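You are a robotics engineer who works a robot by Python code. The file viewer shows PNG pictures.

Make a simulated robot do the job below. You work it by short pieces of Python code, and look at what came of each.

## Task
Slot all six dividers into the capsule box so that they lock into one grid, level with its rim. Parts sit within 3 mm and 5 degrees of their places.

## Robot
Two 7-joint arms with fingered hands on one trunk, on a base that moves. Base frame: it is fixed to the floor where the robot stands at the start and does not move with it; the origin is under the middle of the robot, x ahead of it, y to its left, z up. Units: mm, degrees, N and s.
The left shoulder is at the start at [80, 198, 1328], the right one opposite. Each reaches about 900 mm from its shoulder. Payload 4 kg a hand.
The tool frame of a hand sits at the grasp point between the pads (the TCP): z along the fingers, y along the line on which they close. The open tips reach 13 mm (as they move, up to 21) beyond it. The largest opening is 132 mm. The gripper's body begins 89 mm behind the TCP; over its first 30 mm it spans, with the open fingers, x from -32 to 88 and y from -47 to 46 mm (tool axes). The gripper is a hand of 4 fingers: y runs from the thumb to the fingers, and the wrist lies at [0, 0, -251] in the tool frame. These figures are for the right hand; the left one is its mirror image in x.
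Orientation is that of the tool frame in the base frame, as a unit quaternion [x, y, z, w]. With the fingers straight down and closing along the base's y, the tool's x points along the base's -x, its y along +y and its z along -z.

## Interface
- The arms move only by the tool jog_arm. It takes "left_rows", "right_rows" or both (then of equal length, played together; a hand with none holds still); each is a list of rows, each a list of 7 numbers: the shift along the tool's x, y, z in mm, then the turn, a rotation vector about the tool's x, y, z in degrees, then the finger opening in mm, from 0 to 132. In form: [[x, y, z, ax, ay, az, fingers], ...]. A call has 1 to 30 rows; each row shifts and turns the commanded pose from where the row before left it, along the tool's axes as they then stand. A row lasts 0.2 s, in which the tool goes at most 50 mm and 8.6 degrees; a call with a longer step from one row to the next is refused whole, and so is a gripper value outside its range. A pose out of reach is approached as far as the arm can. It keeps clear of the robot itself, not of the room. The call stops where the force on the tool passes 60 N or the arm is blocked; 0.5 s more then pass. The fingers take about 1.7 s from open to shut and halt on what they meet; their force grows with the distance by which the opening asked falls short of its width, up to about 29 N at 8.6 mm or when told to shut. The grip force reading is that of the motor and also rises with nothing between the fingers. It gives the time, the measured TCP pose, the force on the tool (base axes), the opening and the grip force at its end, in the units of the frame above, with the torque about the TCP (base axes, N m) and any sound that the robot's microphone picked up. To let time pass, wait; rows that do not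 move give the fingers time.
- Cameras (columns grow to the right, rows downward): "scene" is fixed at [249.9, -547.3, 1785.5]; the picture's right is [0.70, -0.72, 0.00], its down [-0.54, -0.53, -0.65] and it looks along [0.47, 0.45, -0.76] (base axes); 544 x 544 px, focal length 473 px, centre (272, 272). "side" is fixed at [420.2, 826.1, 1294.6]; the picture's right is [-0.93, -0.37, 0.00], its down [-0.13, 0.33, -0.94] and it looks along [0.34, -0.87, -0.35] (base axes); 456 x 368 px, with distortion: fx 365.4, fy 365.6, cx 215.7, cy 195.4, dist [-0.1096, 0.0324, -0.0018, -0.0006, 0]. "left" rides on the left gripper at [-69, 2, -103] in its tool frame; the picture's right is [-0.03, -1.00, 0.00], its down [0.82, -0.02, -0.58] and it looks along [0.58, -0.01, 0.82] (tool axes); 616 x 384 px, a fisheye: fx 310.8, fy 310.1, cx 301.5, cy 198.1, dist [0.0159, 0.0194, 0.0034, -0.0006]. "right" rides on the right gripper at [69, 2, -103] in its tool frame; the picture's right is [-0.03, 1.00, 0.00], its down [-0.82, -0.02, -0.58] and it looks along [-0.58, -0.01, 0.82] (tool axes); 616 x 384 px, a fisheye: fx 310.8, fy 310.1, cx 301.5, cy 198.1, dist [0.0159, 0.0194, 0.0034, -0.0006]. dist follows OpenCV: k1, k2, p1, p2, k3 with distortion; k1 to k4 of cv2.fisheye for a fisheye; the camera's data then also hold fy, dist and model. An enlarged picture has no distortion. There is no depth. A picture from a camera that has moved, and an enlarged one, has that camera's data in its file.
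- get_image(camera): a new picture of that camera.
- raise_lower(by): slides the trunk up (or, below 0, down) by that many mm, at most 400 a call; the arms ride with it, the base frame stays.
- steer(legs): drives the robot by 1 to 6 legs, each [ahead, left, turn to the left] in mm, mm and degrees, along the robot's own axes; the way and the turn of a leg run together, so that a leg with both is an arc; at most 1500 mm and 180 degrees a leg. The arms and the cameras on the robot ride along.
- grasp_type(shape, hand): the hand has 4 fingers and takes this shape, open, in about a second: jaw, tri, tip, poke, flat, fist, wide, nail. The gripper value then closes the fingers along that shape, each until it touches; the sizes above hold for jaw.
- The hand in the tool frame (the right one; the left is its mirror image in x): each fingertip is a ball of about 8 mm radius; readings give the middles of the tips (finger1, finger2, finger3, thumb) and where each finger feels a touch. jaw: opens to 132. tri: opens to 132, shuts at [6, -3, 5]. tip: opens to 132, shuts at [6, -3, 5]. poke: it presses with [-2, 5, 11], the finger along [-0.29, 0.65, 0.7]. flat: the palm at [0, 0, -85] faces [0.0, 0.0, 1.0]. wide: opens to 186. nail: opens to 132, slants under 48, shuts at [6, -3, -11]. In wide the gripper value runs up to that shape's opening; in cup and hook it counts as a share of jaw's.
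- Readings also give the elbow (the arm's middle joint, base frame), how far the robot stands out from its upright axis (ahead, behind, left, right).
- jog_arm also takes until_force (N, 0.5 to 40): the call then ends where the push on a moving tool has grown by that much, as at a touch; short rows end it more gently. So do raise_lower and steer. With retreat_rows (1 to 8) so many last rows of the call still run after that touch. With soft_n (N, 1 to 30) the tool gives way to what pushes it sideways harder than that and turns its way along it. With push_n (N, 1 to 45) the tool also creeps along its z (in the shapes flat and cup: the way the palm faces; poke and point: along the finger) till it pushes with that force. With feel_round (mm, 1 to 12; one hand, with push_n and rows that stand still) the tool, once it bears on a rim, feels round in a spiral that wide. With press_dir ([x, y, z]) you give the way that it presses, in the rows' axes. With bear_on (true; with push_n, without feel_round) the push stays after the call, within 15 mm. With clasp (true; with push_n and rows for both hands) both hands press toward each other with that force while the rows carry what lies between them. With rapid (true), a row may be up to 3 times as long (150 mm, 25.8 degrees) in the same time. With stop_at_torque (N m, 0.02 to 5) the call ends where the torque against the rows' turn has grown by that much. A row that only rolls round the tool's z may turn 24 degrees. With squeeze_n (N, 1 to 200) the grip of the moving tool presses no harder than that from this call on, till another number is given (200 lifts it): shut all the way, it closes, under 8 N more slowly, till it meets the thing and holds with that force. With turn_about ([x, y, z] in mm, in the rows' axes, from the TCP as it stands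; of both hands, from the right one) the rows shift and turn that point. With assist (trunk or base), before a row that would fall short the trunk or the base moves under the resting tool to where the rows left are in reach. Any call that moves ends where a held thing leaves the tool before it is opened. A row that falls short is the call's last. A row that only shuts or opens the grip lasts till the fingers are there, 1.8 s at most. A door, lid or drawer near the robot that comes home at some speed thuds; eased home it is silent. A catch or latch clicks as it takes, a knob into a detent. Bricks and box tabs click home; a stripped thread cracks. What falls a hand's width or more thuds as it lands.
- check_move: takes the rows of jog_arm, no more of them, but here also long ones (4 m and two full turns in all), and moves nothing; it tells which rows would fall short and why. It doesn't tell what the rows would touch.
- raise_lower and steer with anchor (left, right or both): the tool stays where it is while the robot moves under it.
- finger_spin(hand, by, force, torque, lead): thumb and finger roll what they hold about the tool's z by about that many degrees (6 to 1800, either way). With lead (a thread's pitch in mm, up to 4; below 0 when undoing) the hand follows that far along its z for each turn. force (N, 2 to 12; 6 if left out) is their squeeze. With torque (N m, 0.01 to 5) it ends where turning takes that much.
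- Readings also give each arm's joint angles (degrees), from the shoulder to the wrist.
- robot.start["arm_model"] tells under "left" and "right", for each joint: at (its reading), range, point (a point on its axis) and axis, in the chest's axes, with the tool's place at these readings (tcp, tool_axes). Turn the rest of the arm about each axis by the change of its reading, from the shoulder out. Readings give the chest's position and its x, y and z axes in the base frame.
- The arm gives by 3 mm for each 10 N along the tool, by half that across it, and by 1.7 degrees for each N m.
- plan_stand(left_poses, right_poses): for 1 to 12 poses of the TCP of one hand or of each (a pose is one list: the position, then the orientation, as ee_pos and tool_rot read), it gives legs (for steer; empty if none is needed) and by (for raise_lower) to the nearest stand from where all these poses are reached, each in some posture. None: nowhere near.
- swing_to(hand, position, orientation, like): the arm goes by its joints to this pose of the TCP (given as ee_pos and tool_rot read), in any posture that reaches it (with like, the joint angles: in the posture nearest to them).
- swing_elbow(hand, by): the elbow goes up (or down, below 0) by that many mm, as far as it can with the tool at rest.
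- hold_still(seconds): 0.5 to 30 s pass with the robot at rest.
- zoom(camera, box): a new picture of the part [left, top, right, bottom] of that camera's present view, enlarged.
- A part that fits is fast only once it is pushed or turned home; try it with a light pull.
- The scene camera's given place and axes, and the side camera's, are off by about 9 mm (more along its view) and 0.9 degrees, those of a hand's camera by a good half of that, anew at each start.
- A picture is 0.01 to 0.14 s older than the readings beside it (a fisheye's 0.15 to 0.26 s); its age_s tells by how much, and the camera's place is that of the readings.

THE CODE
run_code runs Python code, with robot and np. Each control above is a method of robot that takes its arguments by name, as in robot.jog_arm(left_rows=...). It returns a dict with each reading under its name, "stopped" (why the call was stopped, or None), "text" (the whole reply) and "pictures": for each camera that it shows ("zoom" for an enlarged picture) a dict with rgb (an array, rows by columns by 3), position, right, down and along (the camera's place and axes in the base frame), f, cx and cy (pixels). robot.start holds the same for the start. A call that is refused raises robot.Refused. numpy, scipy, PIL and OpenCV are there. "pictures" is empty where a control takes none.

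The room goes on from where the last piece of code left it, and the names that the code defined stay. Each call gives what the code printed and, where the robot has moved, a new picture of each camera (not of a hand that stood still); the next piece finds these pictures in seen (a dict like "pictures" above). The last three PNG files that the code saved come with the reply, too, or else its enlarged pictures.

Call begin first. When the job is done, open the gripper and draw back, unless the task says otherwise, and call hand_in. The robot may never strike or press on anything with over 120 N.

Request:
begin()

```text
The code runs in /workdir/runs/start0.
t: 0.0
left_ee_pos: [345.2, 176.2, 986.9]
left_tool_rot: [0.0, 1.0, -0.001, -0.001]
left_wrist_force: [0.3, 0.7, 0.9]
left_moment: [0.0, 0.03, 0.0]
left_opening: 131.8
left_gripper_force: 0.1
left_shape: jaw
left_fingertips: [[-18.1, 74.2, 5.0], [17.8, 73.9, 5.2], [18.3, -74.2, 4.8], [-18.3, -74.3, 5.4]]
left_joint angles: [-4.7, -60.3, 95.1, 83.1, 106.4, 163.3, -158.9]
left_elbow: [60.9, 197.7, 1127.5]
right_ee_pos: [354.2, -159.5, 986.9]
right_tool_rot: [0.0, 1.0, 0.0, -0.001]
right_wrist_force: [-0.5, -0.2, 0.0]
right_moment: [-0.02, 0.0, -0.02]
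right_opening: 131.9
right_gripper_force: 0.1
right_shape: jaw
right_fingertips: [[18.9, 73.6, 5.0], [-19.1, 73.7, 5.1], [-17.3, -74.1, 5.4], [18.1, -72.8, 4.6]]
right_joint angles: [-8.0, -57.5, 95.1, 80.5, 105.8, 163.9, 23.8]
right_elbow: [68.2, -199.4, 1125.4]
trunk travel left (down, up): [-737.0, 103.0]
robot x, y, heading: [-0.9, -0.4, -0.0]
stands out: [441.0, 275.0, 275.0, 277.0]
chest position: [1.1, -0.3, 1327.9]
chest axes: [[1.0, 0.0, -0.0007], [0.0, 1.0, 0.0], [0.0007, 0.0, 1.0]]
at 0 s; pictures: scene, right, left, side
```

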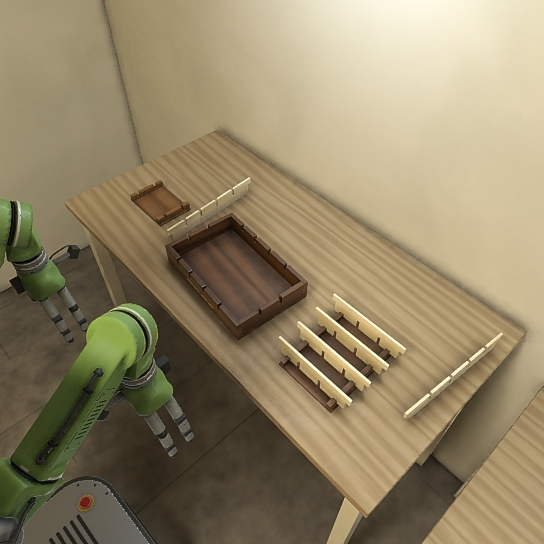

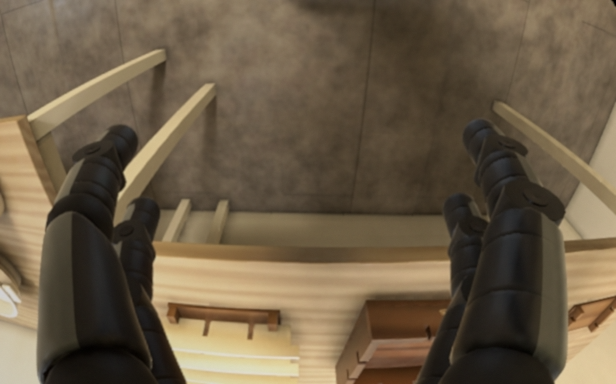

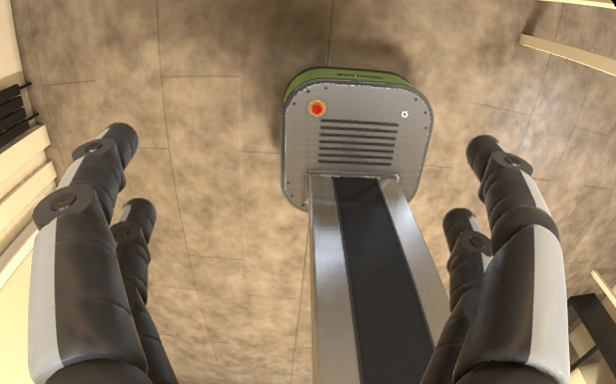

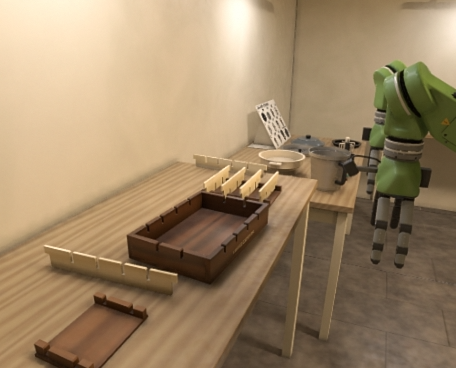

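```python
import json
print({k:(v if k not in('pictures','text') else None) for k,v in robot.start.items()})
from PIL import Image
def save(p,name): Image.fromarray(np.asarray(p['rgb']).astype('uint8')).save(name)
Z={}
for n,c,b in [('a','scene',[150,195,320,365]),('b','scene',[265,275,425,435]),('c','scene',[110,150,270,290])]:
    r=robot.zoom(camera=c,box=b); Z[n]=r['pictures']['zoom']; save(Z[n],n+'.png'); print({k:v for k,v in Z[n].items() if k!='rgb'},Z[n]['rgb'].shape)
```

```text
{'stopped': None, 'text': None, 't': 0.0, 'left_ee_pos': [345.2, 176.2, 986.9], 'left_tool_rot': [0.0, 1.0, -0.001, -0.001], 'left_wrist_force': [0.3, 0.7, 0.9], 'left_moment': [0.0, 0.03, 0.0], 'left_opening': 131.8, 'left_gripper_force': 0.1, 'left_shape': 'jaw', 'left_fingertips': [[-18.1, 74.2, 5.0], [17.8, 73.9, 5.2], [18.3, -74.2, 4.8], [-18.3, -74.3, 5.4]], 'left_joint angles': [-4.7, -60.3, 95.1, 83.1, 106.4, 163.3, -158.9], 'left_elbow': [60.9, 197.7, 1127.5], 'right_ee_pos': [354.2, -159.5, 986.9], 'right_tool_rot': [0.0, 1.0, 0.0, -0.001], 'right_wrist_force': [-0.5, -0.2, 0.0], 'right_moment': [-0.02, 0.0, -0.02], 'right_opening': 131.9, 'right_gripper_force': 0.1, 'right_shape': 'jaw', 'right_fingertips': [[18.9, 73.6, 5.0], [-19.1, 73.7, 5.1], [-17.3, -74.1, 5.4], [18.1, -72.8, 4.6]], 'right_joint angles': [-8.0, -57.5, 95.1, 80.5, 105.8, 163.9, 23.8], 'right_elbow': [68.2, -199.4, 1125.4], 'trunk travel left (down, up)': [-737.0, 103.0], 'robot x, y, heading': [-0.9, -0.4, -0.0], 'stands out': [441.0, 275.0, 275.0, 277.0], 'chest position': [1.1, -0.3, 1327.9], 'chest axes': [[1.0, 0.0, -0.0007], [0.0, 1.0, 0.0], [0.0007, 0.0, 1.0]], 'pictures': None, 'arm_model': {'left': {'at': [-4.66, -60.29, 95.11, 83.13, 106.45, 163.26, -158.93], 'range': [[-107.0, 107.0], [-66.0, 124.0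], [-26.0, 95.0], [2.0, 147.0], [-164.0, 164.0], [-164.0, 164.0], [-172.0, 172.0]], 'point': [[79.0, 197.5, 100.2], [79.0, 197.5, 0.2], [-66.3, 209.4, -83.1], [58.9, 199.2, -200.3], [161.6, 190.8, -186.3], [344.2, 175.9, -88.9], [344.4, 175.8, -158.9]], 'axis': [[-0.0007, 0.0, 1.0], [-0.0813, -0.9967, -0.0001], [-0.0813, -0.9967, -0.0001], [-0.0813, -0.9967, -0.0001], [-0.8801, 0.0718, -0.4694], [-0.8088, 0.3119, 0.4986], [-0.0017, 0.0009, 1.0]], 'slides': [False, False, False, False, False, False, False], 'tcp': [344.7, 175.7, -340.3], 'tool_axes': [[-1.0, 0.0002, -0.0016], [0.0002, 1.0, -0.0009], [0.0017, -0.0009, -1.0]]}, 'right': {'at': [-8.01, -57.47, 95.11, 80.46, 105.83, 163.87, 23.84], 'range': [[-107.0, 107.0], [-66.0, 124.0], [-26.0, 95.0], [2.0, 147.0], [-164.0, 164.0], [-164.0, 164.0], [-172.0, 172.0]], 'point': [[79.0, -197.5, 100.2], [79.0, -197.5, 0.2], [-61.1, -217.3, -90.2], [68.8, -199.0, -201.1], [170.9, -184.6, -186.8], [352.0, -159.2, -88.9], [352.2, -159.1, -158.9]], 'axis': [[0.0007, 0.0, -1.0], [0.1393, -0.9903, 0.0001], [0.1393, -0.9903, 0.0001], [0.1393, -0.9903, 0.0001], [0.8731, 0.1229, 0.4718], [0.793, 0.35, -0.4986], [0.0019, 0.0003, -1.0]], 'slides': [False, False, False, False, False, False, False], 'tcp': [352.5, -159.1, -340.3], 'tool_axes': [[-1.0, 0.0002, -0.0019], [0.0002, 1.0, 0.0003], [0.0019, 0.0003, -1.0]]}}}
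{'position': array([ 249.9, -547.3, 1785.5]), 'right': array([ 0.6951, -0.7189,  0.    ]), 'down': array([-0.5437, -0.5256, -0.6543]), 'along': array([ 0.4704,  0.4548, -0.7562]), 'f': 1513.6, 'cx': 390.4, 'cy': 246.4, 'age_s': 0.034} (544, 544, 3)
{'position': array([ 249.9, -547.3, 1785.5]), 'right': array([ 0.6951, -0.7189,  0.    ]), 'down': array([-0.5437, -0.5256, -0.6543]), 'along': array([ 0.4704,  0.4548, -0.7562]), 'f': 1608.2, 'cx': 23.8, 'cy': -10.2, 'age_s': 0.034} (544, 544, 3)
{'position': array([ 249.9, -547.3, 1785.5]), 'right': array([ 0.6951, -0.7189,  0.    ]), 'down': array([-0.5437, -0.5256, -0.6543]), 'along': array([ 0.4704,  0.4548, -0.7562]), 'f': 1608.2, 'cx': 550.8, 'cy': 448.8, 'age_s': 0.034} (544, 544, 3)
at 0 s; pictures: a.png, b.png, c.png
```

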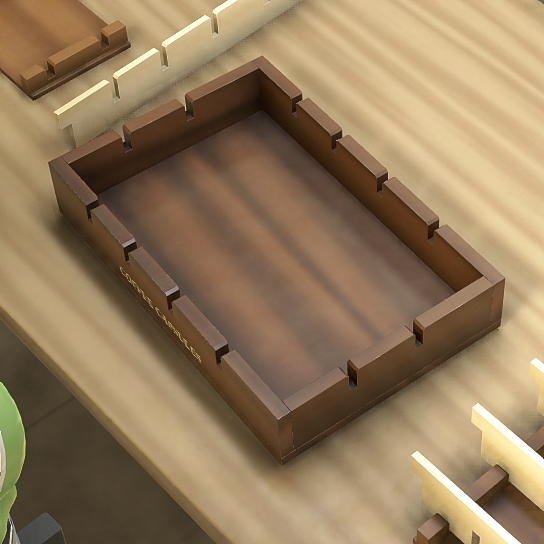

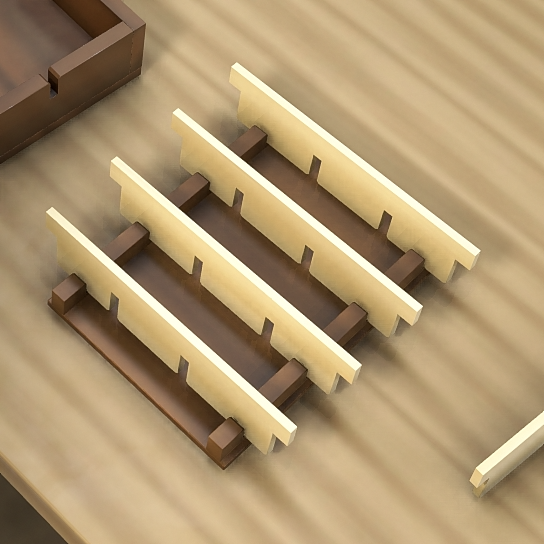

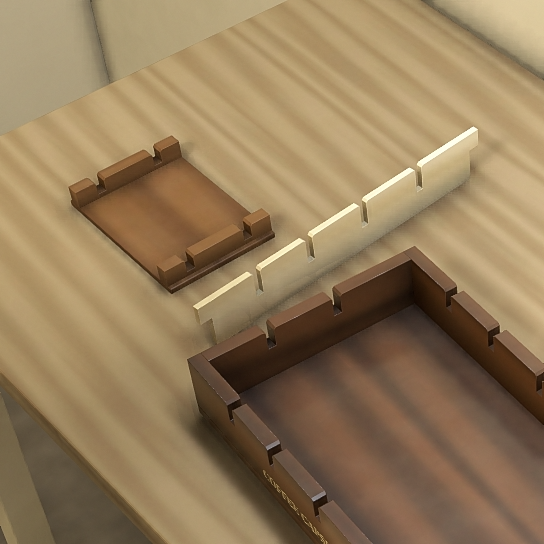

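```python
for n,c,b in [('d','scene',[390,310,520,440]),('e','side',[25,190,215,368]),('f','side',[170,130,310,250])]:
    r=robot.zoom(camera=c,box=b); Z[n]=r['pictures']['zoom']; save(Z[n],n+'.png'); print({k:v for k,v in Z[n].items() if k!='rgb'},Z[n]['rgb'].shape)
print({c:{k:v for k,v in p.items() if k!='rgb'} for c,p in robot.start['pictures'].items()})
```

```text
{'position': array([ 249.9, -547.3, 1785.5]), 'right': array([ 0.6951, -0.7189,  0.    ]), 'down': array([-0.5437, -0.5256, -0.6543]), 'along': array([ 0.4704,  0.4548, -0.7562]), 'f': 1979.3, 'cx': -493.8, 'cy': -159.0, 'age_s': 0.034} (544, 544, 3)
{'position': array([ 420.2,  826.1, 1294.6]), 'right': array([-0.9307, -0.3658,  0.    ]), 'down': array([-0.1297,  0.3299, -0.9351]), 'along': array([ 0.3421, -0.8702, -0.3545]), 'f': 725.2, 'cx': 428.0, 'cy': 10.6, 'age_s': 0.036} (373, 456, 3)
{'position': array([ 420.2,  826.1, 1294.6]), 'right': array([-0.9307, -0.3658,  0.    ]), 'down': array([-0.1297,  0.3299, -0.9351]), 'along': array([ 0.3421, -0.8702, -0.3545]), 'f': 1123.3, 'cx': 152.0, 'cy': 202.8, 'age_s': 0.036} (373, 456, 3)
{'scene': {'position': array([ 249.9, -547.3, 1785.5]), 'right': array([ 0.6951, -0.7189,  0.    ]), 'down': array([-0.5437, -0.5256, -0.6543]), 'along': array([ 0.4704,  0.4548, -0.7562]), 'f': 473.0, 'cx': 272.0, 'cy': 272.0, 'age_s': 0.034}, 'right': {'position': array([ 286.3, -157.2, 1091.7]), 'right': array([0.0265, 0.9997, 0.0017]), 'down': array([ 0.815 , -0.0226,  0.579 ]), 'along': array([ 0.5789, -0.014 , -0.8154]), 'f': 310.8, 'cx': 301.5, 'cy': 198.1, 'fy': 310.1, 'dist': array([ 0.0159,  0.0194,  0.0034, -0.0006]), 'model': 'fisheye', 'age_s': 0.238}, 'left': {'position': array([ 415.3,  177.1, 1090.7]), 'right': array([ 2.510e-02, -9.997e-01,  2.000e-04]),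 'down': array([-0.8161, -0.0204,  0.5775]), 'along': array([-0.5773, -0.0146, -0.8163]), 'f': 310.8, 'cx': 301.5, 'cy': 198.1, 'fy': 310.1, 'dist': array([ 0.0159,  0.0194,  0.0034, -0.0006]), 'model': 'fisheye', 'age_s': 0.169}, 'side': {'position': array([ 420.2,  826.1, 1294.6]), 'right': array([-0.9307, -0.3658,  0.    ]), 'down': array([-0.1297,  0.3299, -0.9351]), 'along': array([ 0.3421, -0.8702, -0.3545]), 'f': 365.4, 'cx': 215.7, 'cy': 195.4, 'fy': 365.6, 'dist': array([-0.1096,  0.0324, -0.0018, -0.0006,  0.    ]), 'model': 'radial', 'age_s': 0.036}}
at 0 s; pictures: d.png, e.png, f.png
```

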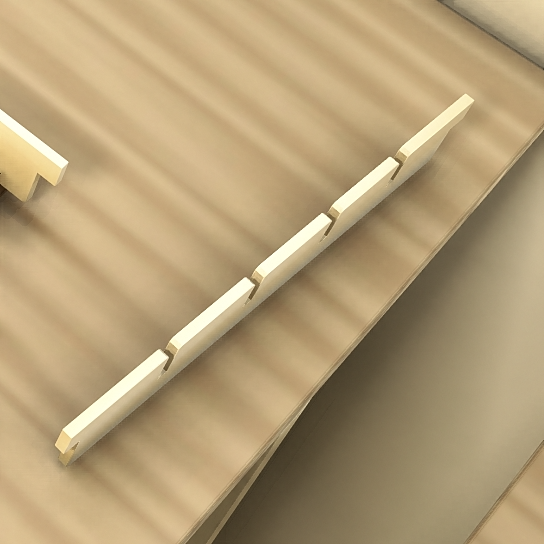

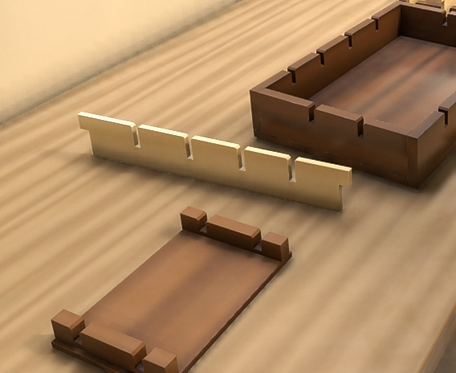

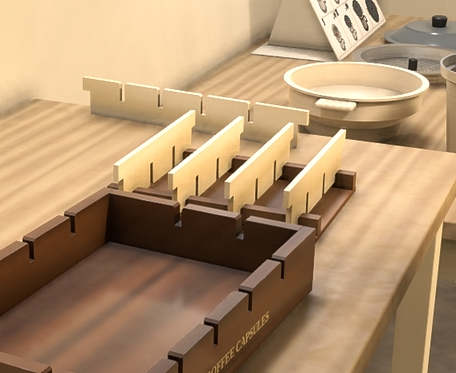

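```python
import cv2
from scipy.spatial.transform import Rotation as Rot
np.set_printoptions(precision=1,suppress=True,linewidth=150)
def camR(p): return np.array([p['right'],p['down'],p['along']],float)
def ray(p,u,v):
    m=p.get('model'); f=p['f']; fy=p.get('fy',f)
    K=np.array([[f,0,p['cx']],[0,fy,p['cy']],[0,0,1.]])
    if m=='fisheye':
        x,y=cv2.fisheye.undistortPoints(np.array([[[u,v]]],float),K,np.array(p['dist'],float))[0,0]
    elif m=='radial':
        x,y=cv2.undistortPoints(np.array([[[u,v]]],float),K,np.array(p['dist'],float))[0,0]
    else: x,y=(u-p['cx'])/f,(v-p['cy'])/fy
    d=np.array([x,y,1.])@camR(p); return np.array(p['position'],float),d/np.linalg.norm(d)
def proj(p,P):
    P=np.atleast_2d(np.array(P,float)); q=(P-np.array(p['position']))@camR(p).T
    m=p.get('model'); f=p['f']; fy=p.get('fy',f)
    K=np.array([[f,0,p['cx']],[0,fy,p['cy']],[0,0,1.]])
    if m=='fisheye': return cv2.fisheye.projectPoints(q[None],np.zeros(3),np.zeros(3),K,np.array(p['dist'],float))[0][0]
    if m=='radial': return cv2.projectPoints(q,np.zeros(3),np.zeros(3),K,np.array(p['dist'],float))[0][:,0]
    return np.c_[q[:,0]/q[:,2]*f+p['cx'],q[:,1]/q[:,2]*fy+p['cy']]
def tri(*obs):
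    A=np.zeros((3,3));b=np.zeros(3);rs=[ray(*o) for o in obs]
    for o,d in rs:
        M=np.eye(3)-np.outer(d,d);A+=M;b+=M@o
    P=np.linalg.solve(A,b)
    return P,[round(float(np.linalg.norm(np.cross(P-o,d))),1) for o,d in rs]
def atz(p,u,v,z):
    o,d=ray(p,u,v); return o+d*(z-o[2])/d[2]
print('box +x+y',tri((Z['a'],262,56),(Z['e'],250,90)))
print('box -x+y',tri((Z['a'],49,162),(Z['e'],416,138)))
print('box +x-y',tri((Z['a'],505,279),(Z['f'],110,189)))
print('box -x-y',tri((Z['a'],284,420),(Z['f'],314,228)))
print('box -x-y bottom',tri((Z['a'],281,464),(Z['f'],311,290)))
print('L1 far',tri((Z['c'],476,128),(Z['e'],79,114)))
print('L1 near',tri((Z['c'],196,308),(Z['e'],352,169)))
print('L2 far',tri((Z['d'],470,96),(Z['f'],83,77)))
print('L2 near',tri((Z['d'],66,433),(Z['f'],309,110)))
for a,b in [((234,64),(115,166)),((176,110),(170,172)),((114,158),(227,180)),((49,209),(286,191)),((478,252),(193,111)),((419,305),(242,117)),((359,365),(292,123)),((294,428),(344,129))]:
    print(tri((Z['b'],*a),(Z['f'],*b)))
```

```text
box +x+y (array([876.9, 209.4, 913.3]), [5.0, 5.0])
box -x+y (array([665.9, 234.9, 914.3]), [0.3, 0.3])
box +x-y (array([ 828.4, -108.8,  920.1]), [3.4, 3.4])
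box -x-y (array([623.8, -84.4, 921.1]), [0.3, 0.3])
box -x-y bottom (array([621.8, -79.3, 862.9]), [0.8, 0.8])
L1 far (array([1037. ,  303.1,  895.7]), [7.7, 7.7])
L1 near (array([711.7, 288.4, 899.4]), [0.5, 0.5])
L2 far (array([1034. , -506.6,  911.2]), [11.8, 11.8])
L2 near (array([ 717.2, -460.5,  915.9]), [5.8, 5.8])
(array([ 848.7, -173.8,  918.5]), [6.3, 6.3])
(array([ 788.5, -172.2,  920.8]), [5.5, 5.5])
(array([ 728.6, -169.5,  921.9]), [4.2, 4.2])
(array([ 669.3, -166.2,  920.6]), [2.6, 2.6])
(array([ 836.3, -379.7,  922.6]), [7.0, 7.0])
(array([ 776.4, -375.8,  924.2]), [5.0, 5.0])
(array([ 717.2, -373.9,  924.6]), [4.1, 4.1])
(array([ 657.5, -371.3,  925.6]), [3.3, 3.3])
at 0 s; pictures: none, as the robot has not moved
```

```python
S0=robot.start['pictures']['scene']
for uv in [(65,203),(218,129),(527,333),(365,515)]: print('table',atz(S0,*uv,862))
def along(p,pts,z):
    P=np.array([atz(p,*q,z) for q in pts]); d=P[-1]-P[0]; L=np.linalg.norm(d); d/=L
    print('from',P[0],'to',P[-1],'ang',round(np.degrees(np.arctan2(d[1],d[0])),1),'s',(P-P[0])@d)
along(Z['a'],[(262,56),(302,93),(341,129),(387,171),(439,219),(505,279)],918)
along(Z['a'],[(49,162),(88,205),(125,247),(168,294),(218,350),(284,420)],918)
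along(Z['a'],[(49,162),(120,125),(182,96),(262,56)],918)
along(Z['a'],[(284,420),(354,376),(421,333),(505,279)],918)
along(Z['c'],[(196,308),(254,272),(307,238),(360,203),(417,168),(476,128)],908)
along(Z['d'],[(66,433),(167,349),(250,280),(330,213),(398,156),(470,96)],908)
for c,b,n in [('scene',[160,205,250,295],'g'),('scene',[220,255,310,345],'h'),('scene',[160,165,260,265],'i')]:
    r=robot.zoom(camera=c,box=b); Z[n]=r['pictures']['zoom']; save(Z[n],n+'.png')
```

```text
table [593.  635.2 862. ]
table [1168.5  603.4  862. ]
table [1101.4 -547.9  862. ]
table [ 527.  -510.6  862. ]
from [867.6 201.8 918. ] to [ 825.7 -109.2  918. ] ang -97.7 s [  0.   58.  111.9 172.1 237.  313.7]
from [664.5 231.7 918. ] to [624.7 -82.8 918. ] ang -97.2 s [  0.   59.4 114.1 173.  238.7 317. ]
from [664.5 231.7 918. ] to [867.6 201.8 918. ] ang -8.4 s [  0.   66.5 124.9 205.3]
from [624.7 -82.8 918. ] to [ 825.7 -109.2  918. ] ang -7.5 s [  0.   60.6 121.8 202.7]
from [707.7 280.6 908. ] to [1016.4  284.5  908. ] ang 0.7 s [  0.   57.5 113.2 172.1 235.9 308.7]
from [ 714.9 -460.4  908. ] to [1021.3 -508.6  908. ] ang -8.9 s [  0.   70.4 131.5 193.7 249.  310.2]
at 0 s; pictures: g.png, h.png, i.png
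```

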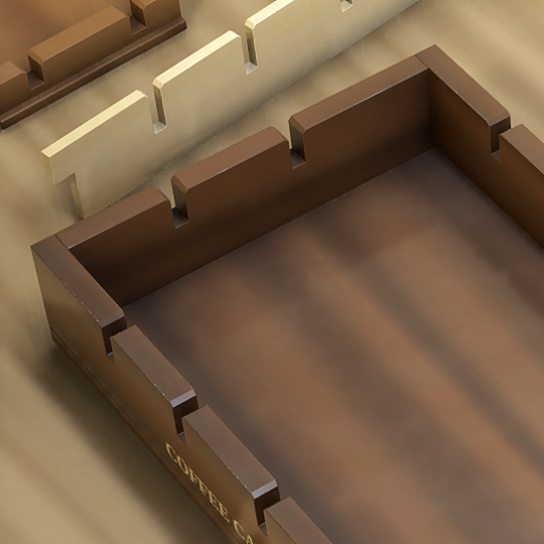

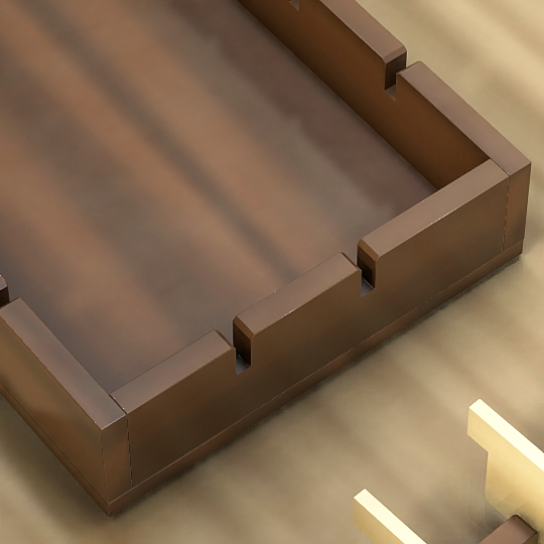

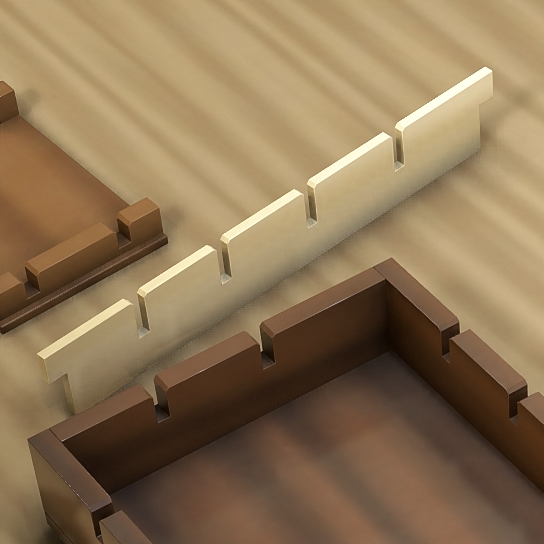

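```python
ST={}
def upd(r):
    for k,v in r.items():
        if k not in('pictures','text'): ST[k]=v
    return r
upd(robot.start)
def pose(h): return np.array(ST[h+'_ee_pos'],float),Rot.from_quat(ST[h+'_tool_rot'])
RD=Rot.from_quat([0,1,0,0])
def down(yaw,tilt=0):
    # yaw about base z; tilt about the tool's y
    return Rot.from_euler('z',yaw,degrees=True)*RD*Rot.from_euler('y',tilt,degrees=True)
def yaw_of(R):
    y=R.apply([0,1,0]); return np.degrees(np.arctan2(-y[0],y[1]))
OP={'left':132,'right':132}
def mkrows(p0,R0,p1,R1,op,step=35,astep=7,n=None,rv=None):
    p1=np.array(p1,float)
    if rv is None: rv=(R1*R0.inv()).as_rotvec()
    if n is None: n=int(max(1,np.ceil(np.linalg.norm(p1-p0)/step),np.ceil(np.degrees(np.linalg.norm(rv))/astep)))
    rows=[];R=R0
    for i in range(n):
        d=R.inv().apply((p1-p0)/n); a=np.degrees(R.inv().apply(rv/n))
        rows.append([*map(float,d),*map(float,a),float(op)]); R=Rot.from_rotvec(rv/n)*R
    return rows
def show(h):
    p,R=pose(h); z=R.apply([0,0,1])
    print(h,'p',p,'yaw %.2f'%yaw_of(R),'zax',np.round(z*1000).astype(int),'F',ST.get(h+'_wrist_force'),'M',ST.get(h+'_moment'),'op',ST.get(h+'_opening'),'gf',ST.get(h+'_gripper_force'),'stop',ST.get('stopped'))
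def jog(h,rows,**kw):
    r=None
    for i in range(0,len(rows),30):
        r=upd(robot.jog_arm(**{h+'_rows':rows[i:i+30]},**kw))
        if r['stopped']: print('STOPPED',r['stopped']);break
    return r
def go(h,p=None,R=None,op=None,step=35,astep=7,n=None,quiet=False,**kw):
    p0,R0=pose(h)
    if op is not None: OP[h]=op
    r=jog(h,mkrows(p0,R0,p0 if p is None else p,R0 if R is None else R,OP[h],step,astep,n),**kw)
    if not quiet: show(h)
    return r
def chk(h,p,R):
    p0,R0=pose(h); rows=mkrows(p0,R0,p,R,OP[h],step=200,astep=25)
    print(robot.check_move(**{h+'_rows':rows})['text'])
r=go('left',[345,200,1080],down(0)); print(r['text'])
r=go('right',[354,-200,1080],down(0))
r=upd(robot.steer(legs=[[250,0,0]])); print(r['text'])
```

```text
left p [346.3 176.6 988.8] yaw -0.00 zax [   -2     0 -1000] F [0.0, 0.1, 0.6] M [-0.01, 0.0, 0.01] op 131.8 gf 0.0 stop None
t: 0.6
left_ee_pos: [346.3, 176.6, 988.8]
left_tool_rot: [0.0, 1.0, 0.0, -0.001]
left_wrist_force: [0.0, 0.1, 0.6]
left_moment: [-0.01, 0.0, 0.01]
left_opening: 131.8
left_gripper_force: 0.0
left_shape: jaw
left_fingertips: [[-18.1, 74.2, 5.0], [17.8, 73.9, 5.2], [18.3, -74.2, 4.8], [-18.3, -74.3, 5.4]]
left_joint angles: [-4.5, -60.7, 95.8, 82.8, 106.3, 163.4, -159.2]
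left_elbow: [59.9, 199.3, 1128.8]
left hand out of reach, approached as far as the arm can: row 1 (row 1: joint 3, 6 at its end (1 is at the shoulder); short by 30.0 mm and 0.0 degrees)
right_ee_pos: [353.7, -159.4, 986.7]
right_tool_rot: [0.0, 1.0, 0.0, -0.001]
right_wrist_force: [0.4, 0.1, 0.5]
right_moment: [-0.04, 0.02, 0.04]
right_opening: 131.9
right_gripper_force: 0.0
right_shape: jaw
right_fingertips: [[18.9, 73.6, 5.0], [-19.1, 73.7, 5.1], [-17.3, -74.1, 5.4], [18.1, -72.8, 4.6]]
right_joint angles: [-8.0, -57.6, 95.1, 80.6, 105.8, 163.9, 23.9]
right_elbow: [68.6, -201.3, 1128.2]
left joints allow a turn about the tool's z of: [10.0, -330.0]
trunk travel left (down, up): [-737.0, 103.0]
robot x, y, heading: [-0.9, -0.4, -0.0]
stands out: [441.0, 275.0, 275.0, 277.0]
chest position: [1.0, -0.3, 1327.9]
chest axes: [[1.0, 0.0, -0.0007], [0.0, 1.0, 0.0], [0.0007, 0.0, 1.0]]
right p [ 354.  -161.   987.7] yaw -0.00 zax [   -2     0 -1000] F [-0.5, -0.1, 0.8] M [-0.01, -0.02, 0.02] op 131.9 gf 0.0 stop None
t: 3.4
left_ee_pos: [598.5, 178.0, 988.0]
left_tool_rot: [-0.001, 1.0, 0.0, 0.0]
left_wrist_force: [0.4, 0.2, -0.5]
left_moment: [-0.04, 0.0, -0.01]
left_opening: 131.8
left_gripper_force: 0.1
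left_shape: jaw
left_fingertips: [[-18.1, 74.2, 5.0], [17.8, 73.9, 5.2], [18.3, -74.2, 4.8], [-18.3, -74.3, 5.4]]
left_joint angles: [-4.5, -60.5, 95.5, 83.1, 106.4, 163.3, -159.1]
left_elbow: [308.4, 196.5, 1127.3]
right_ee_pos: [607.2, -158.3, 988.1]
right_tool_rot: [-0.001, 1.0, 0.0, 0.0]
right_wrist_force: [-0.1, -0.2, 1.2]
right_moment: [-0.02, 0.02, 0.0]
right_opening: 131.9
right_gripper_force: 0.0
right_shape: jaw
right_fingertips: [[18.9, 73.6, 5.0], [-19.1, 73.7, 5.1], [-17.3, -74.1, 5.4], [18.1, -72.8, 4.6]]
right_joint angles: [-7.7, -57.7, 95.4, 80.5, 105.8, 163.9, 23.6]
right_elbow: [320.6, -201.0, 1126.5]
trunk travel left (down, up): [-737.0, 103.0]
robot x, y, heading: [252.6, -2.0, -0.1]
stands out: [442.0, 275.0, 275.0, 276.0]
chest position: [253.2, 0.1, 1327.9]
chest axes: [[1.0, 0.0015, -0.002], [-0.0015, 1.0, 0.0], [0.002, 0.0, 1.0]]
at 3 s; pictures: scene, right, left, side
```

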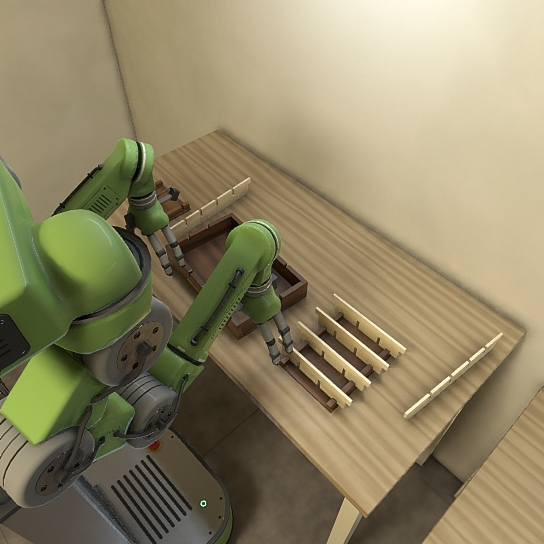

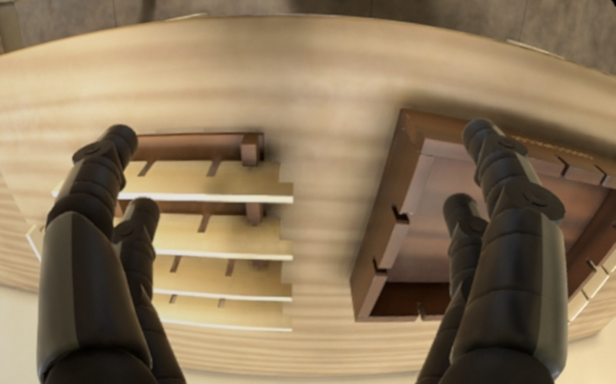

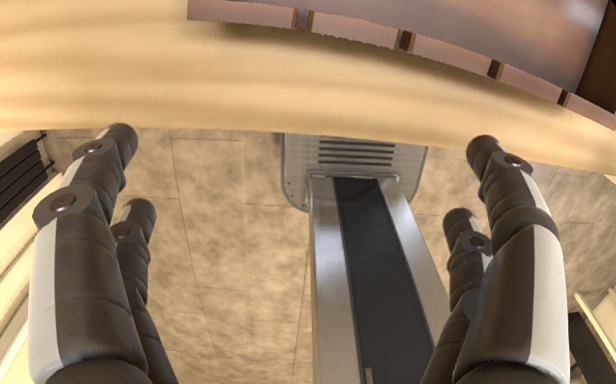

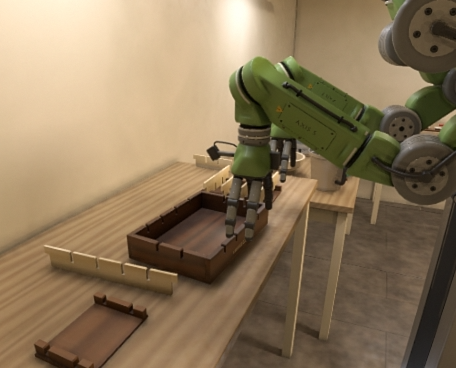

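```python
r=upd(robot.raise_lower(by=90)); show('left'); show('right'); print(ST['chest position'])
for h,p,y in [('right',[750,60,1000],-8),('right',[730,60,910],82),('right',[730,60,910],-98),('right',[868,-484,900],-9),('right',[663,-270,910],-93),('right',[663,-270,990],87),('right',[842,-275,910],87),('left',[862,283,900],0),('left',[730,60,910],-98),('left',[730,60,910],82)]:
    print(h,p,y); chk(h,p,down(y))
```

```text
left p [ 596.7  178.  1077.8] yaw -0.00 zax [    4     0 -1000] F [-0.7, -0.2, -0.3] M [-0.03, 0.01, -0.01] op 131.8 gf 0.0 stop None
right p [ 605.6 -159.1 1078.5] yaw -0.00 zax [    4     0 -1000] F [0.4, 0.2, 0.9] M [0.02, -0.03, 0.03] op 131.9 gf 0.1 stop None
[253.3, -0.2, 1414.2]
right [750, 60, 1000] -8
every row is in reach
right fingertips at the last pose, as now bent (base frame): [[741.0, 135.0, 995.0], [777.0, 130.0, 995.0], [757.0, -16.0, 995.0], [721.0, -11.0, 995.0]]
right [730, 60, 910] 82
every row is in reach
right fingertips at the last pose, as now bent (base frame): [[653.0, 52.0, 905.0], [658.0, 88.0, 905.0], [805.0, 67.0, 905.0], [800.0, 31.0, 905.0]]
right [730, 60, 910] -98
right hand would fall short: row 4 (row 4: joint 7 at its end (1 is at the shoulder); short by 4.0 mm and 1.0 degrees; another posture of the arm reaches the last pose; with assist the robot looks for a place from which the rows are in reach)
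right fingertips at the last pose, as now bent (base frame): [[805.0, 67.0, 905.0], [800.0, 31.0, 905.0], [653.0, 52.0, 905.0], [658.0, 88.0, 905.0]]
right [868, -484, 900] -9
right hand would fall short: row 3 (row 3: the arm is stretched; short by 18.0 mm and 0.0 degrees; the last pose is in reach with the trunk moved by -50.0 mm; with assist the robot looks for a place from which the rows are in reach)
right fingertips at the last pose, as now bent (base frame): [[861.0, -408.0, 895.0], [897.0, -414.0, 895.0], [874.0, -560.0, 895.0], [838.0, -555.0, 895.0]]
right [663, -270, 910] -93
every row is in reach
right fingertips at the last pose, as now bent (base frame): [[737.0, -256.0, 905.0], [735.0, -292.0, 905.0], [588.0, -285.0, 905.0], [589.0, -249.0, 905.0]]
right [663, -270, 990] 87
right hand would fall short: row 3 (row 3: the arm would meet the robot's body; short by 13.0 mm and 7.0 degrees; another posture of the arm reaches the last pose; with assist the robot looks for a place from which the rows are in reach)
right fingertips at the last pose, as now bent (base frame): [[588.0, -285.0, 985.0], [589.0, -249.0, 985.0], [737.0, -256.0, 985.0], [735.0, -292.0, 985.0]]
right [842, -275, 910] 87
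every row is in reach
right fingertips at the last pose, as now bent (base frame): [[767.0, -290.0, 905.0], [768.0, -254.0, 905.0], [916.0, -261.0, 905.0], [914.0, -297.0, 905.0]]
left [862, 283, 900] 0
every row is in reach
left fingertips at the last pose, as now bent (base frame): [[879.0, 356.0, 895.0], [843.0, 356.0, 895.0], [843.0, 208.0, 896.0], [879.0, 208.0, 896.0]]
left [730, 60, 910] -98
left hand would fall short: row 3, 4 (row 3: joint 3, 7 at its end (1 is at the shoulder); short by 46.0 mm and 19.0 degrees; another posture of the arm reaches the last pose; with assist the robot looks for a place from which the rows are in reach)
left fingertips at the last pose, as now bent (base frame): [[800.0, 31.0, 906.0], [805.0, 67.0, 906.0], [659.0, 87.0, 906.0], [654.0, 52.0, 906.0]]
left [730, 60, 910] 82
every row is in reach
left fingertips at the last pose, as now bent (base frame): [[659.0, 87.0, 906.0], [654.0, 52.0, 906.0], [800.0, 31.0, 906.0], [805.0, 67.0, 906.0]]
at 5 s; pictures: scene, right, left, side
```

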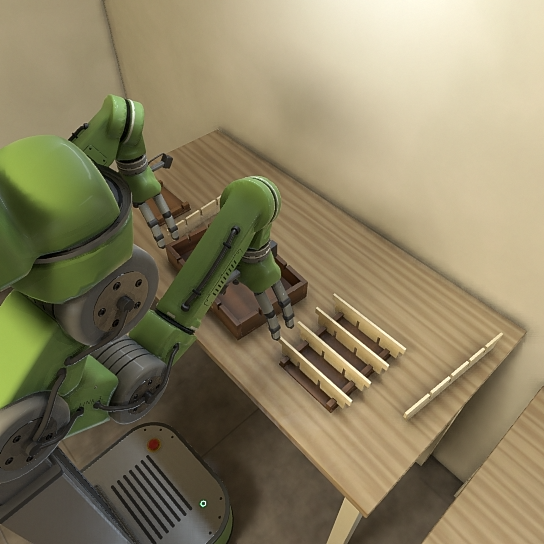

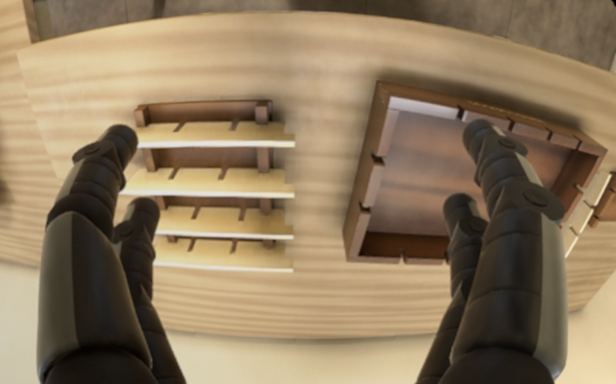

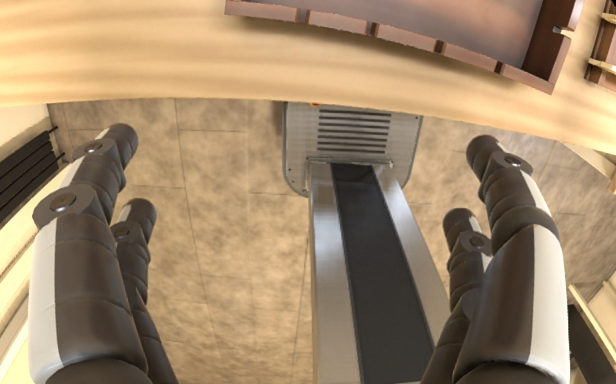

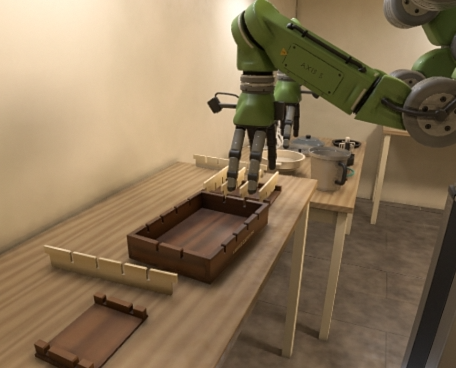

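```python
VIEWS=[]
def snap(cam,box=None,name=None,keep=True):
    r=robot.get_image(camera=cam) if box is None else robot.zoom(camera=cam,box=box)
    p=dict(r['pictures'][cam if box is None else 'zoom']); p['cam']=cam
    if cam in('left','right'):
        p['tcp'],p['R']=pose(cam)
    if name:
        Z[name]=p; save(p,name+'.png')
    return p
go('left',[650,330,1078],down(20))
go('right',[730,-70,1040],down(82))
p=snap('right',name='r0')
p=snap('right',[150,0,470,200],'r0a')
p=snap('right',[150,150,470,350],'r0b')
print({k:v for k,v in p.items() if k!='rgb'},p['rgb'].shape)
```

```text
left p [ 615.1  228.1 1079.3] yaw 6.54 zax [    8     2 -1000] F [0.2, -0.5, -0.2] M [-0.04, 0.03, 0.03] op 131.8 gf 0.1 stop None
right p [ 730.4  -68.7 1038.5] yaw 82.13 zax [   -6    -5 -1000] F [0.1, 0.7, -0.2] M [0.0, -0.02, 0.01] op 131.9 gf 0.1 stop None
{'position': array([ 720.8, -137.1, 1142.5]), 'right': array([-1. ,  0.2,  0. ]), 'down': array([0.1, 0.8, 0.6]), 'along': array([ 0.1,  0.6, -0.8]), 'f': 502.8, 'cx': 288.2, 'cy': 203.1, 'age_s': 0.221, 'cam': 'right', 'tcp': array([ 730.4,  -68.7, 1038.5]), 'R': Rotation.from_matrix(array([[-0.1, -1. , -0. ],
                            [-1. ,  0.1, -0. ],
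                            [ 0. ,  0. , -1. ]]))} (616, 616, 3)
at 9 s; pictures: scene, right, left, side, r0.png, r0a.png, r0b.png
```

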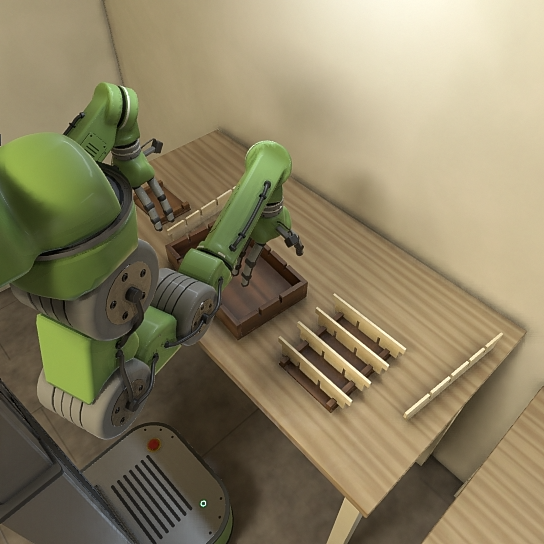

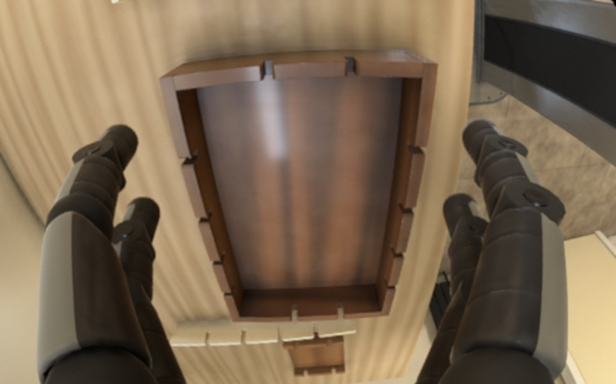

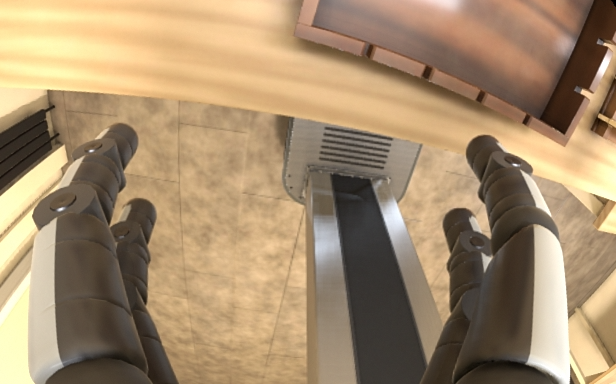

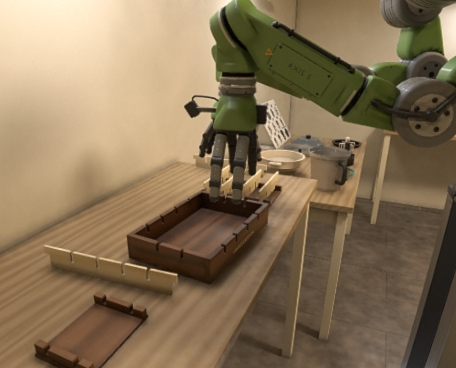

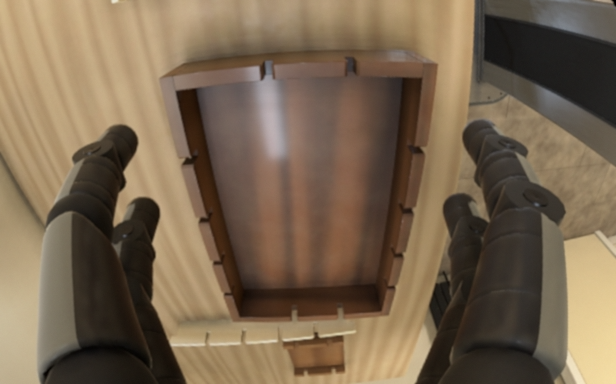

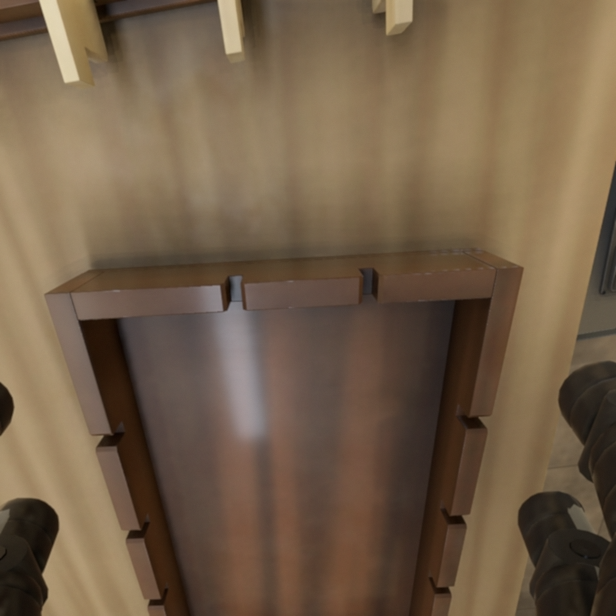

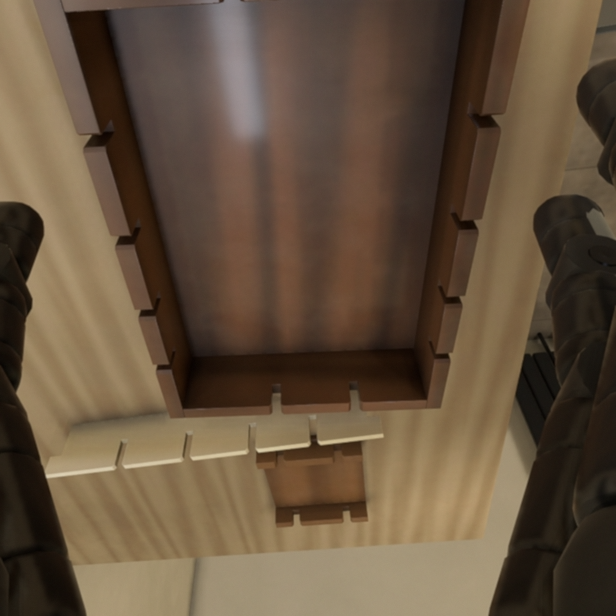

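```python
def jog(h,rows,**kw):
    r=None
    for i in range(0,len(rows),30):
        r=upd(robot.jog_arm(**{h+'_rows':rows[i:i+30]},**kw))
        for l in r['text'].split('\n'):
            if 'reach' in l or 'sound' in l or 'touch' in l or 'heard' in l: print('  >>',l)
        if r['stopped']: print('STOPPED',r['stopped']);break
    return r
def zoom_at(cam,P,half,name=None):
    p=snap(cam); u,v=proj(p,P)[0]
    H,W=p['rgb'].shape[:2]
    b=[max(0,u-half),max(0,v-half),min(W,u+half),min(H,v+half)]
    return snap(cam,[int(round(x)) for x in b],name)
def boxviews(cam,tag):
    p=snap(cam); p['tag']=tag; VIEWS.append(p)
    H,W=p['rgb'].shape[:2]
    for i,P in enumerate([[665,231,918],[868,202,918],[826,-109,918],[625,-83,918],[766,216,918],[725,-96,918],[645,74,918],[847,46,918]]):
        u,v=proj(p,P)[0]
        if 20<u<W-20 and 10<v<H-10:
            q=zoom_at(cam,P,60); q['tag']=tag; VIEWS.append(q)
    print(tag,len(VIEWS))
boxviews('right','R0')
go('left',[740,420,1050],down(30))
go('right',[750,30,1000],down(82)); boxviews('right','R1')
go('right',[740,40,1040],down(-8)); boxviews('right','R2')
print(ST['right_joint angles'])
```

```text
R0 9
  >> left hand out of reach, approached as far as the arm can: row 1 (row 1: the arm would meet the robot's body; short by 32.0 mm and 3.0 degrees)
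left p [ 615.4  229.2 1078.4] yaw 6.54 zax [    8     2 -1000] F [-0.3, -0.8, -0.2] M [0.03, 0.0, -0.02] op 131.8 gf 0.1 stop None
right p [ 747.5   29.  1002. ] yaw 81.97 zax [   -2    -1 -1000] F [0.0, 0.0, 0.9] M [-0.02, -0.02, 0.01] op 131.9 gf 0.0 stop None
R1 15
right p [ 739.3   39.5 1038.9] yaw -8.15 zax [    0    -2 -1000] F [-0.4, -0.5, -0.8] M [0.03, -0.02, 0.0] op 131.9 gf 0.1 stop None
R2 21
[-30.2, 4.4, 56.2, 53.2, 117.7, 150.4, 66.1]
at 15 s; pictures: scene, right, side, 070_zoom.png, 072_zoom.png, 074_zoom.png
```

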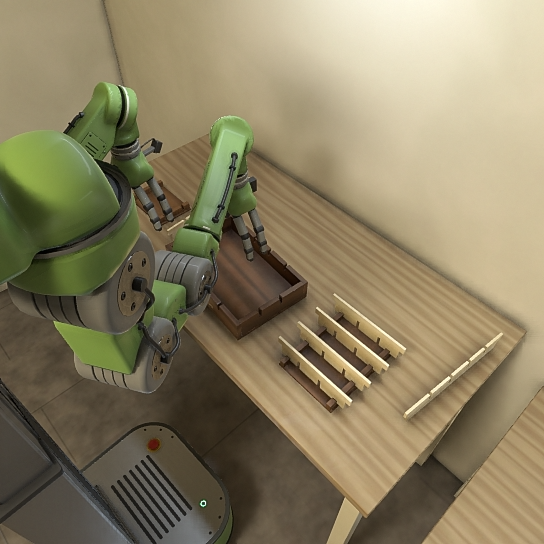

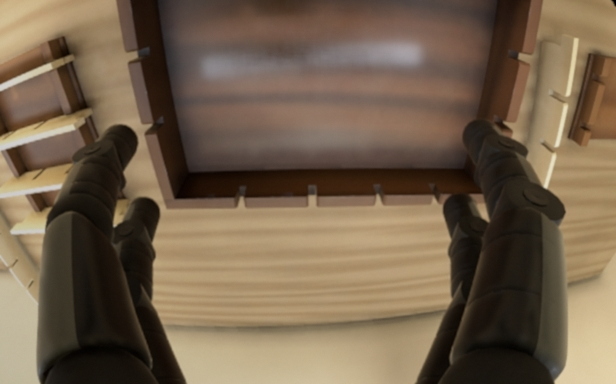

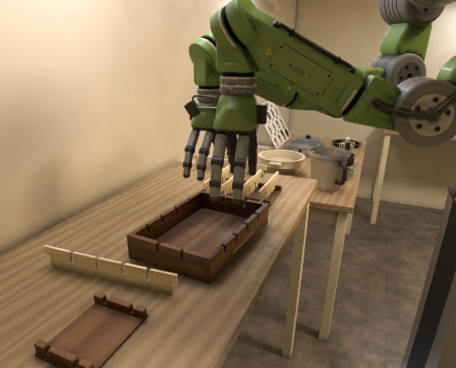

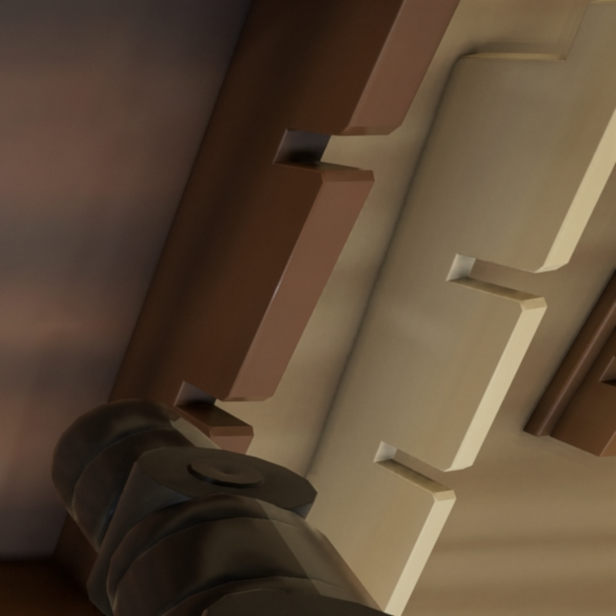

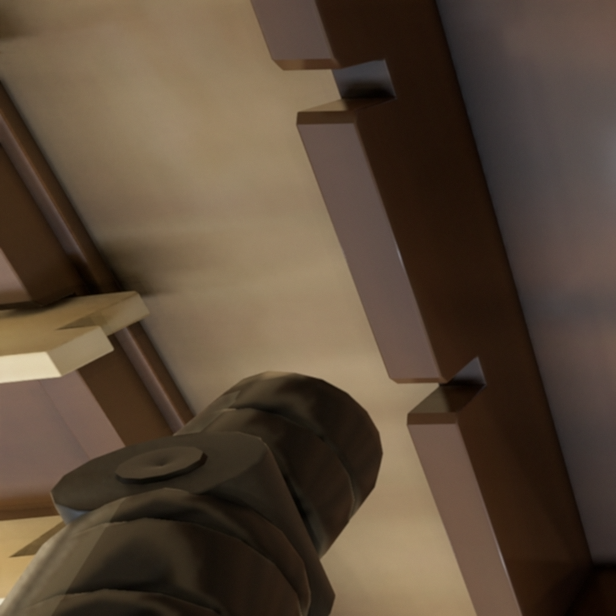

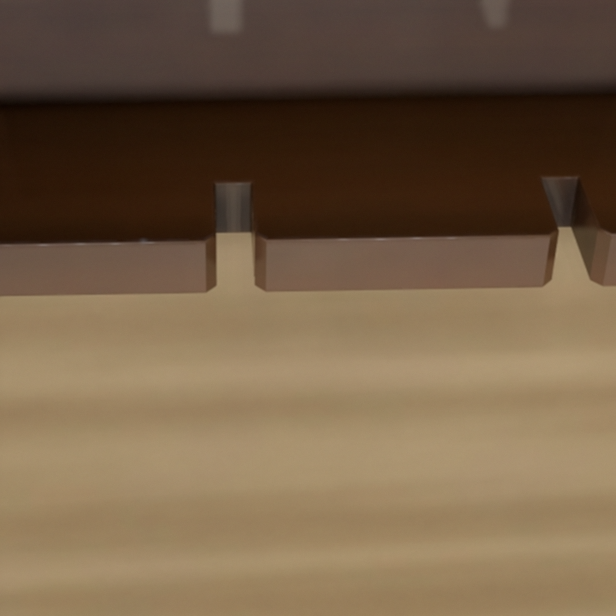

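```python
go('right',[740,-40,1040],down(-8))
go('left',[760,228,1060],down(20))
go('left',[780,400,1050],down(40))
print(ST['left_joint angles'])
chk('right',[760,60,1020],down(130))
go('right',[760,40,1020],down(130)); boxviews('right','R3')
chk('right',[770,60,1020],down(172))
go('right',[770,60,1020],down(172)); boxviews('right','R4')
print(ST['right_joint angles'])
```

```text
right p [ 742.4  -40.2 1041.3] yaw -7.91 zax [    2     6 -1000] F [-0.4, 0.6, -0.2] M [0.02, -0.03, 0.03] op 131.9 gf 0.0 stop None
left p [ 761.   227.2 1060.1] yaw 20.28 zax [    1    -4 -1000] F [0.2, -0.1, 0.4] M [0.0, 0.0, 0.03] op 131.8 gf 0.1 stop None
left p [ 780.7  398.6 1048.5] yaw 39.62 zax [    1    -2 -1000] F [0.0, -0.3, 0.8] M [0.0, -0.03, -0.02] op 131.8 gf 0.0 stop None
[24.1, 6.9, 62.4, 40.7, 124.8, 141.8, -129.8]
every row is in reach
right fingertips at the last pose, as now bent (base frame): [[714.0, -3.0, 1014.0], [691.0, 25.0, 1014.0], [804.0, 120.0, 1014.0], [827.0, 93.0, 1014.0]]
right p [ 759.2   39.9 1019. ] yaw 130.20 zax [   -4     2 -1000] F [0.7, 0.3, -0.4] M [0.0, 0.02, 0.05] op 131.9 gf 0.0 stop None
R3 28
every row is in reach
right fingertips at the last pose, as now bent (base frame): [[777.0, -17.0, 1016.0], [742.0, -12.0, 1016.0], [762.0, 135.0, 1015.0], [798.0, 130.0, 1016.0]]
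right p [ 770.3   59.3 1020.8] yaw 172.09 zax [    6     0 -1000] F [-0.2, 0.3, -0.4] M [-0.01, 0.0, -0.01] op 131.9 gf 0.0 stop None
R4 36
[-30.4, 8.9, 68.0, 22.4, 137.3, 122.5, -94.1]
at 27 s; pictures: scene, right, left, side, 106_zoom.png, 108_zoom.png, 110_zoom.png
```

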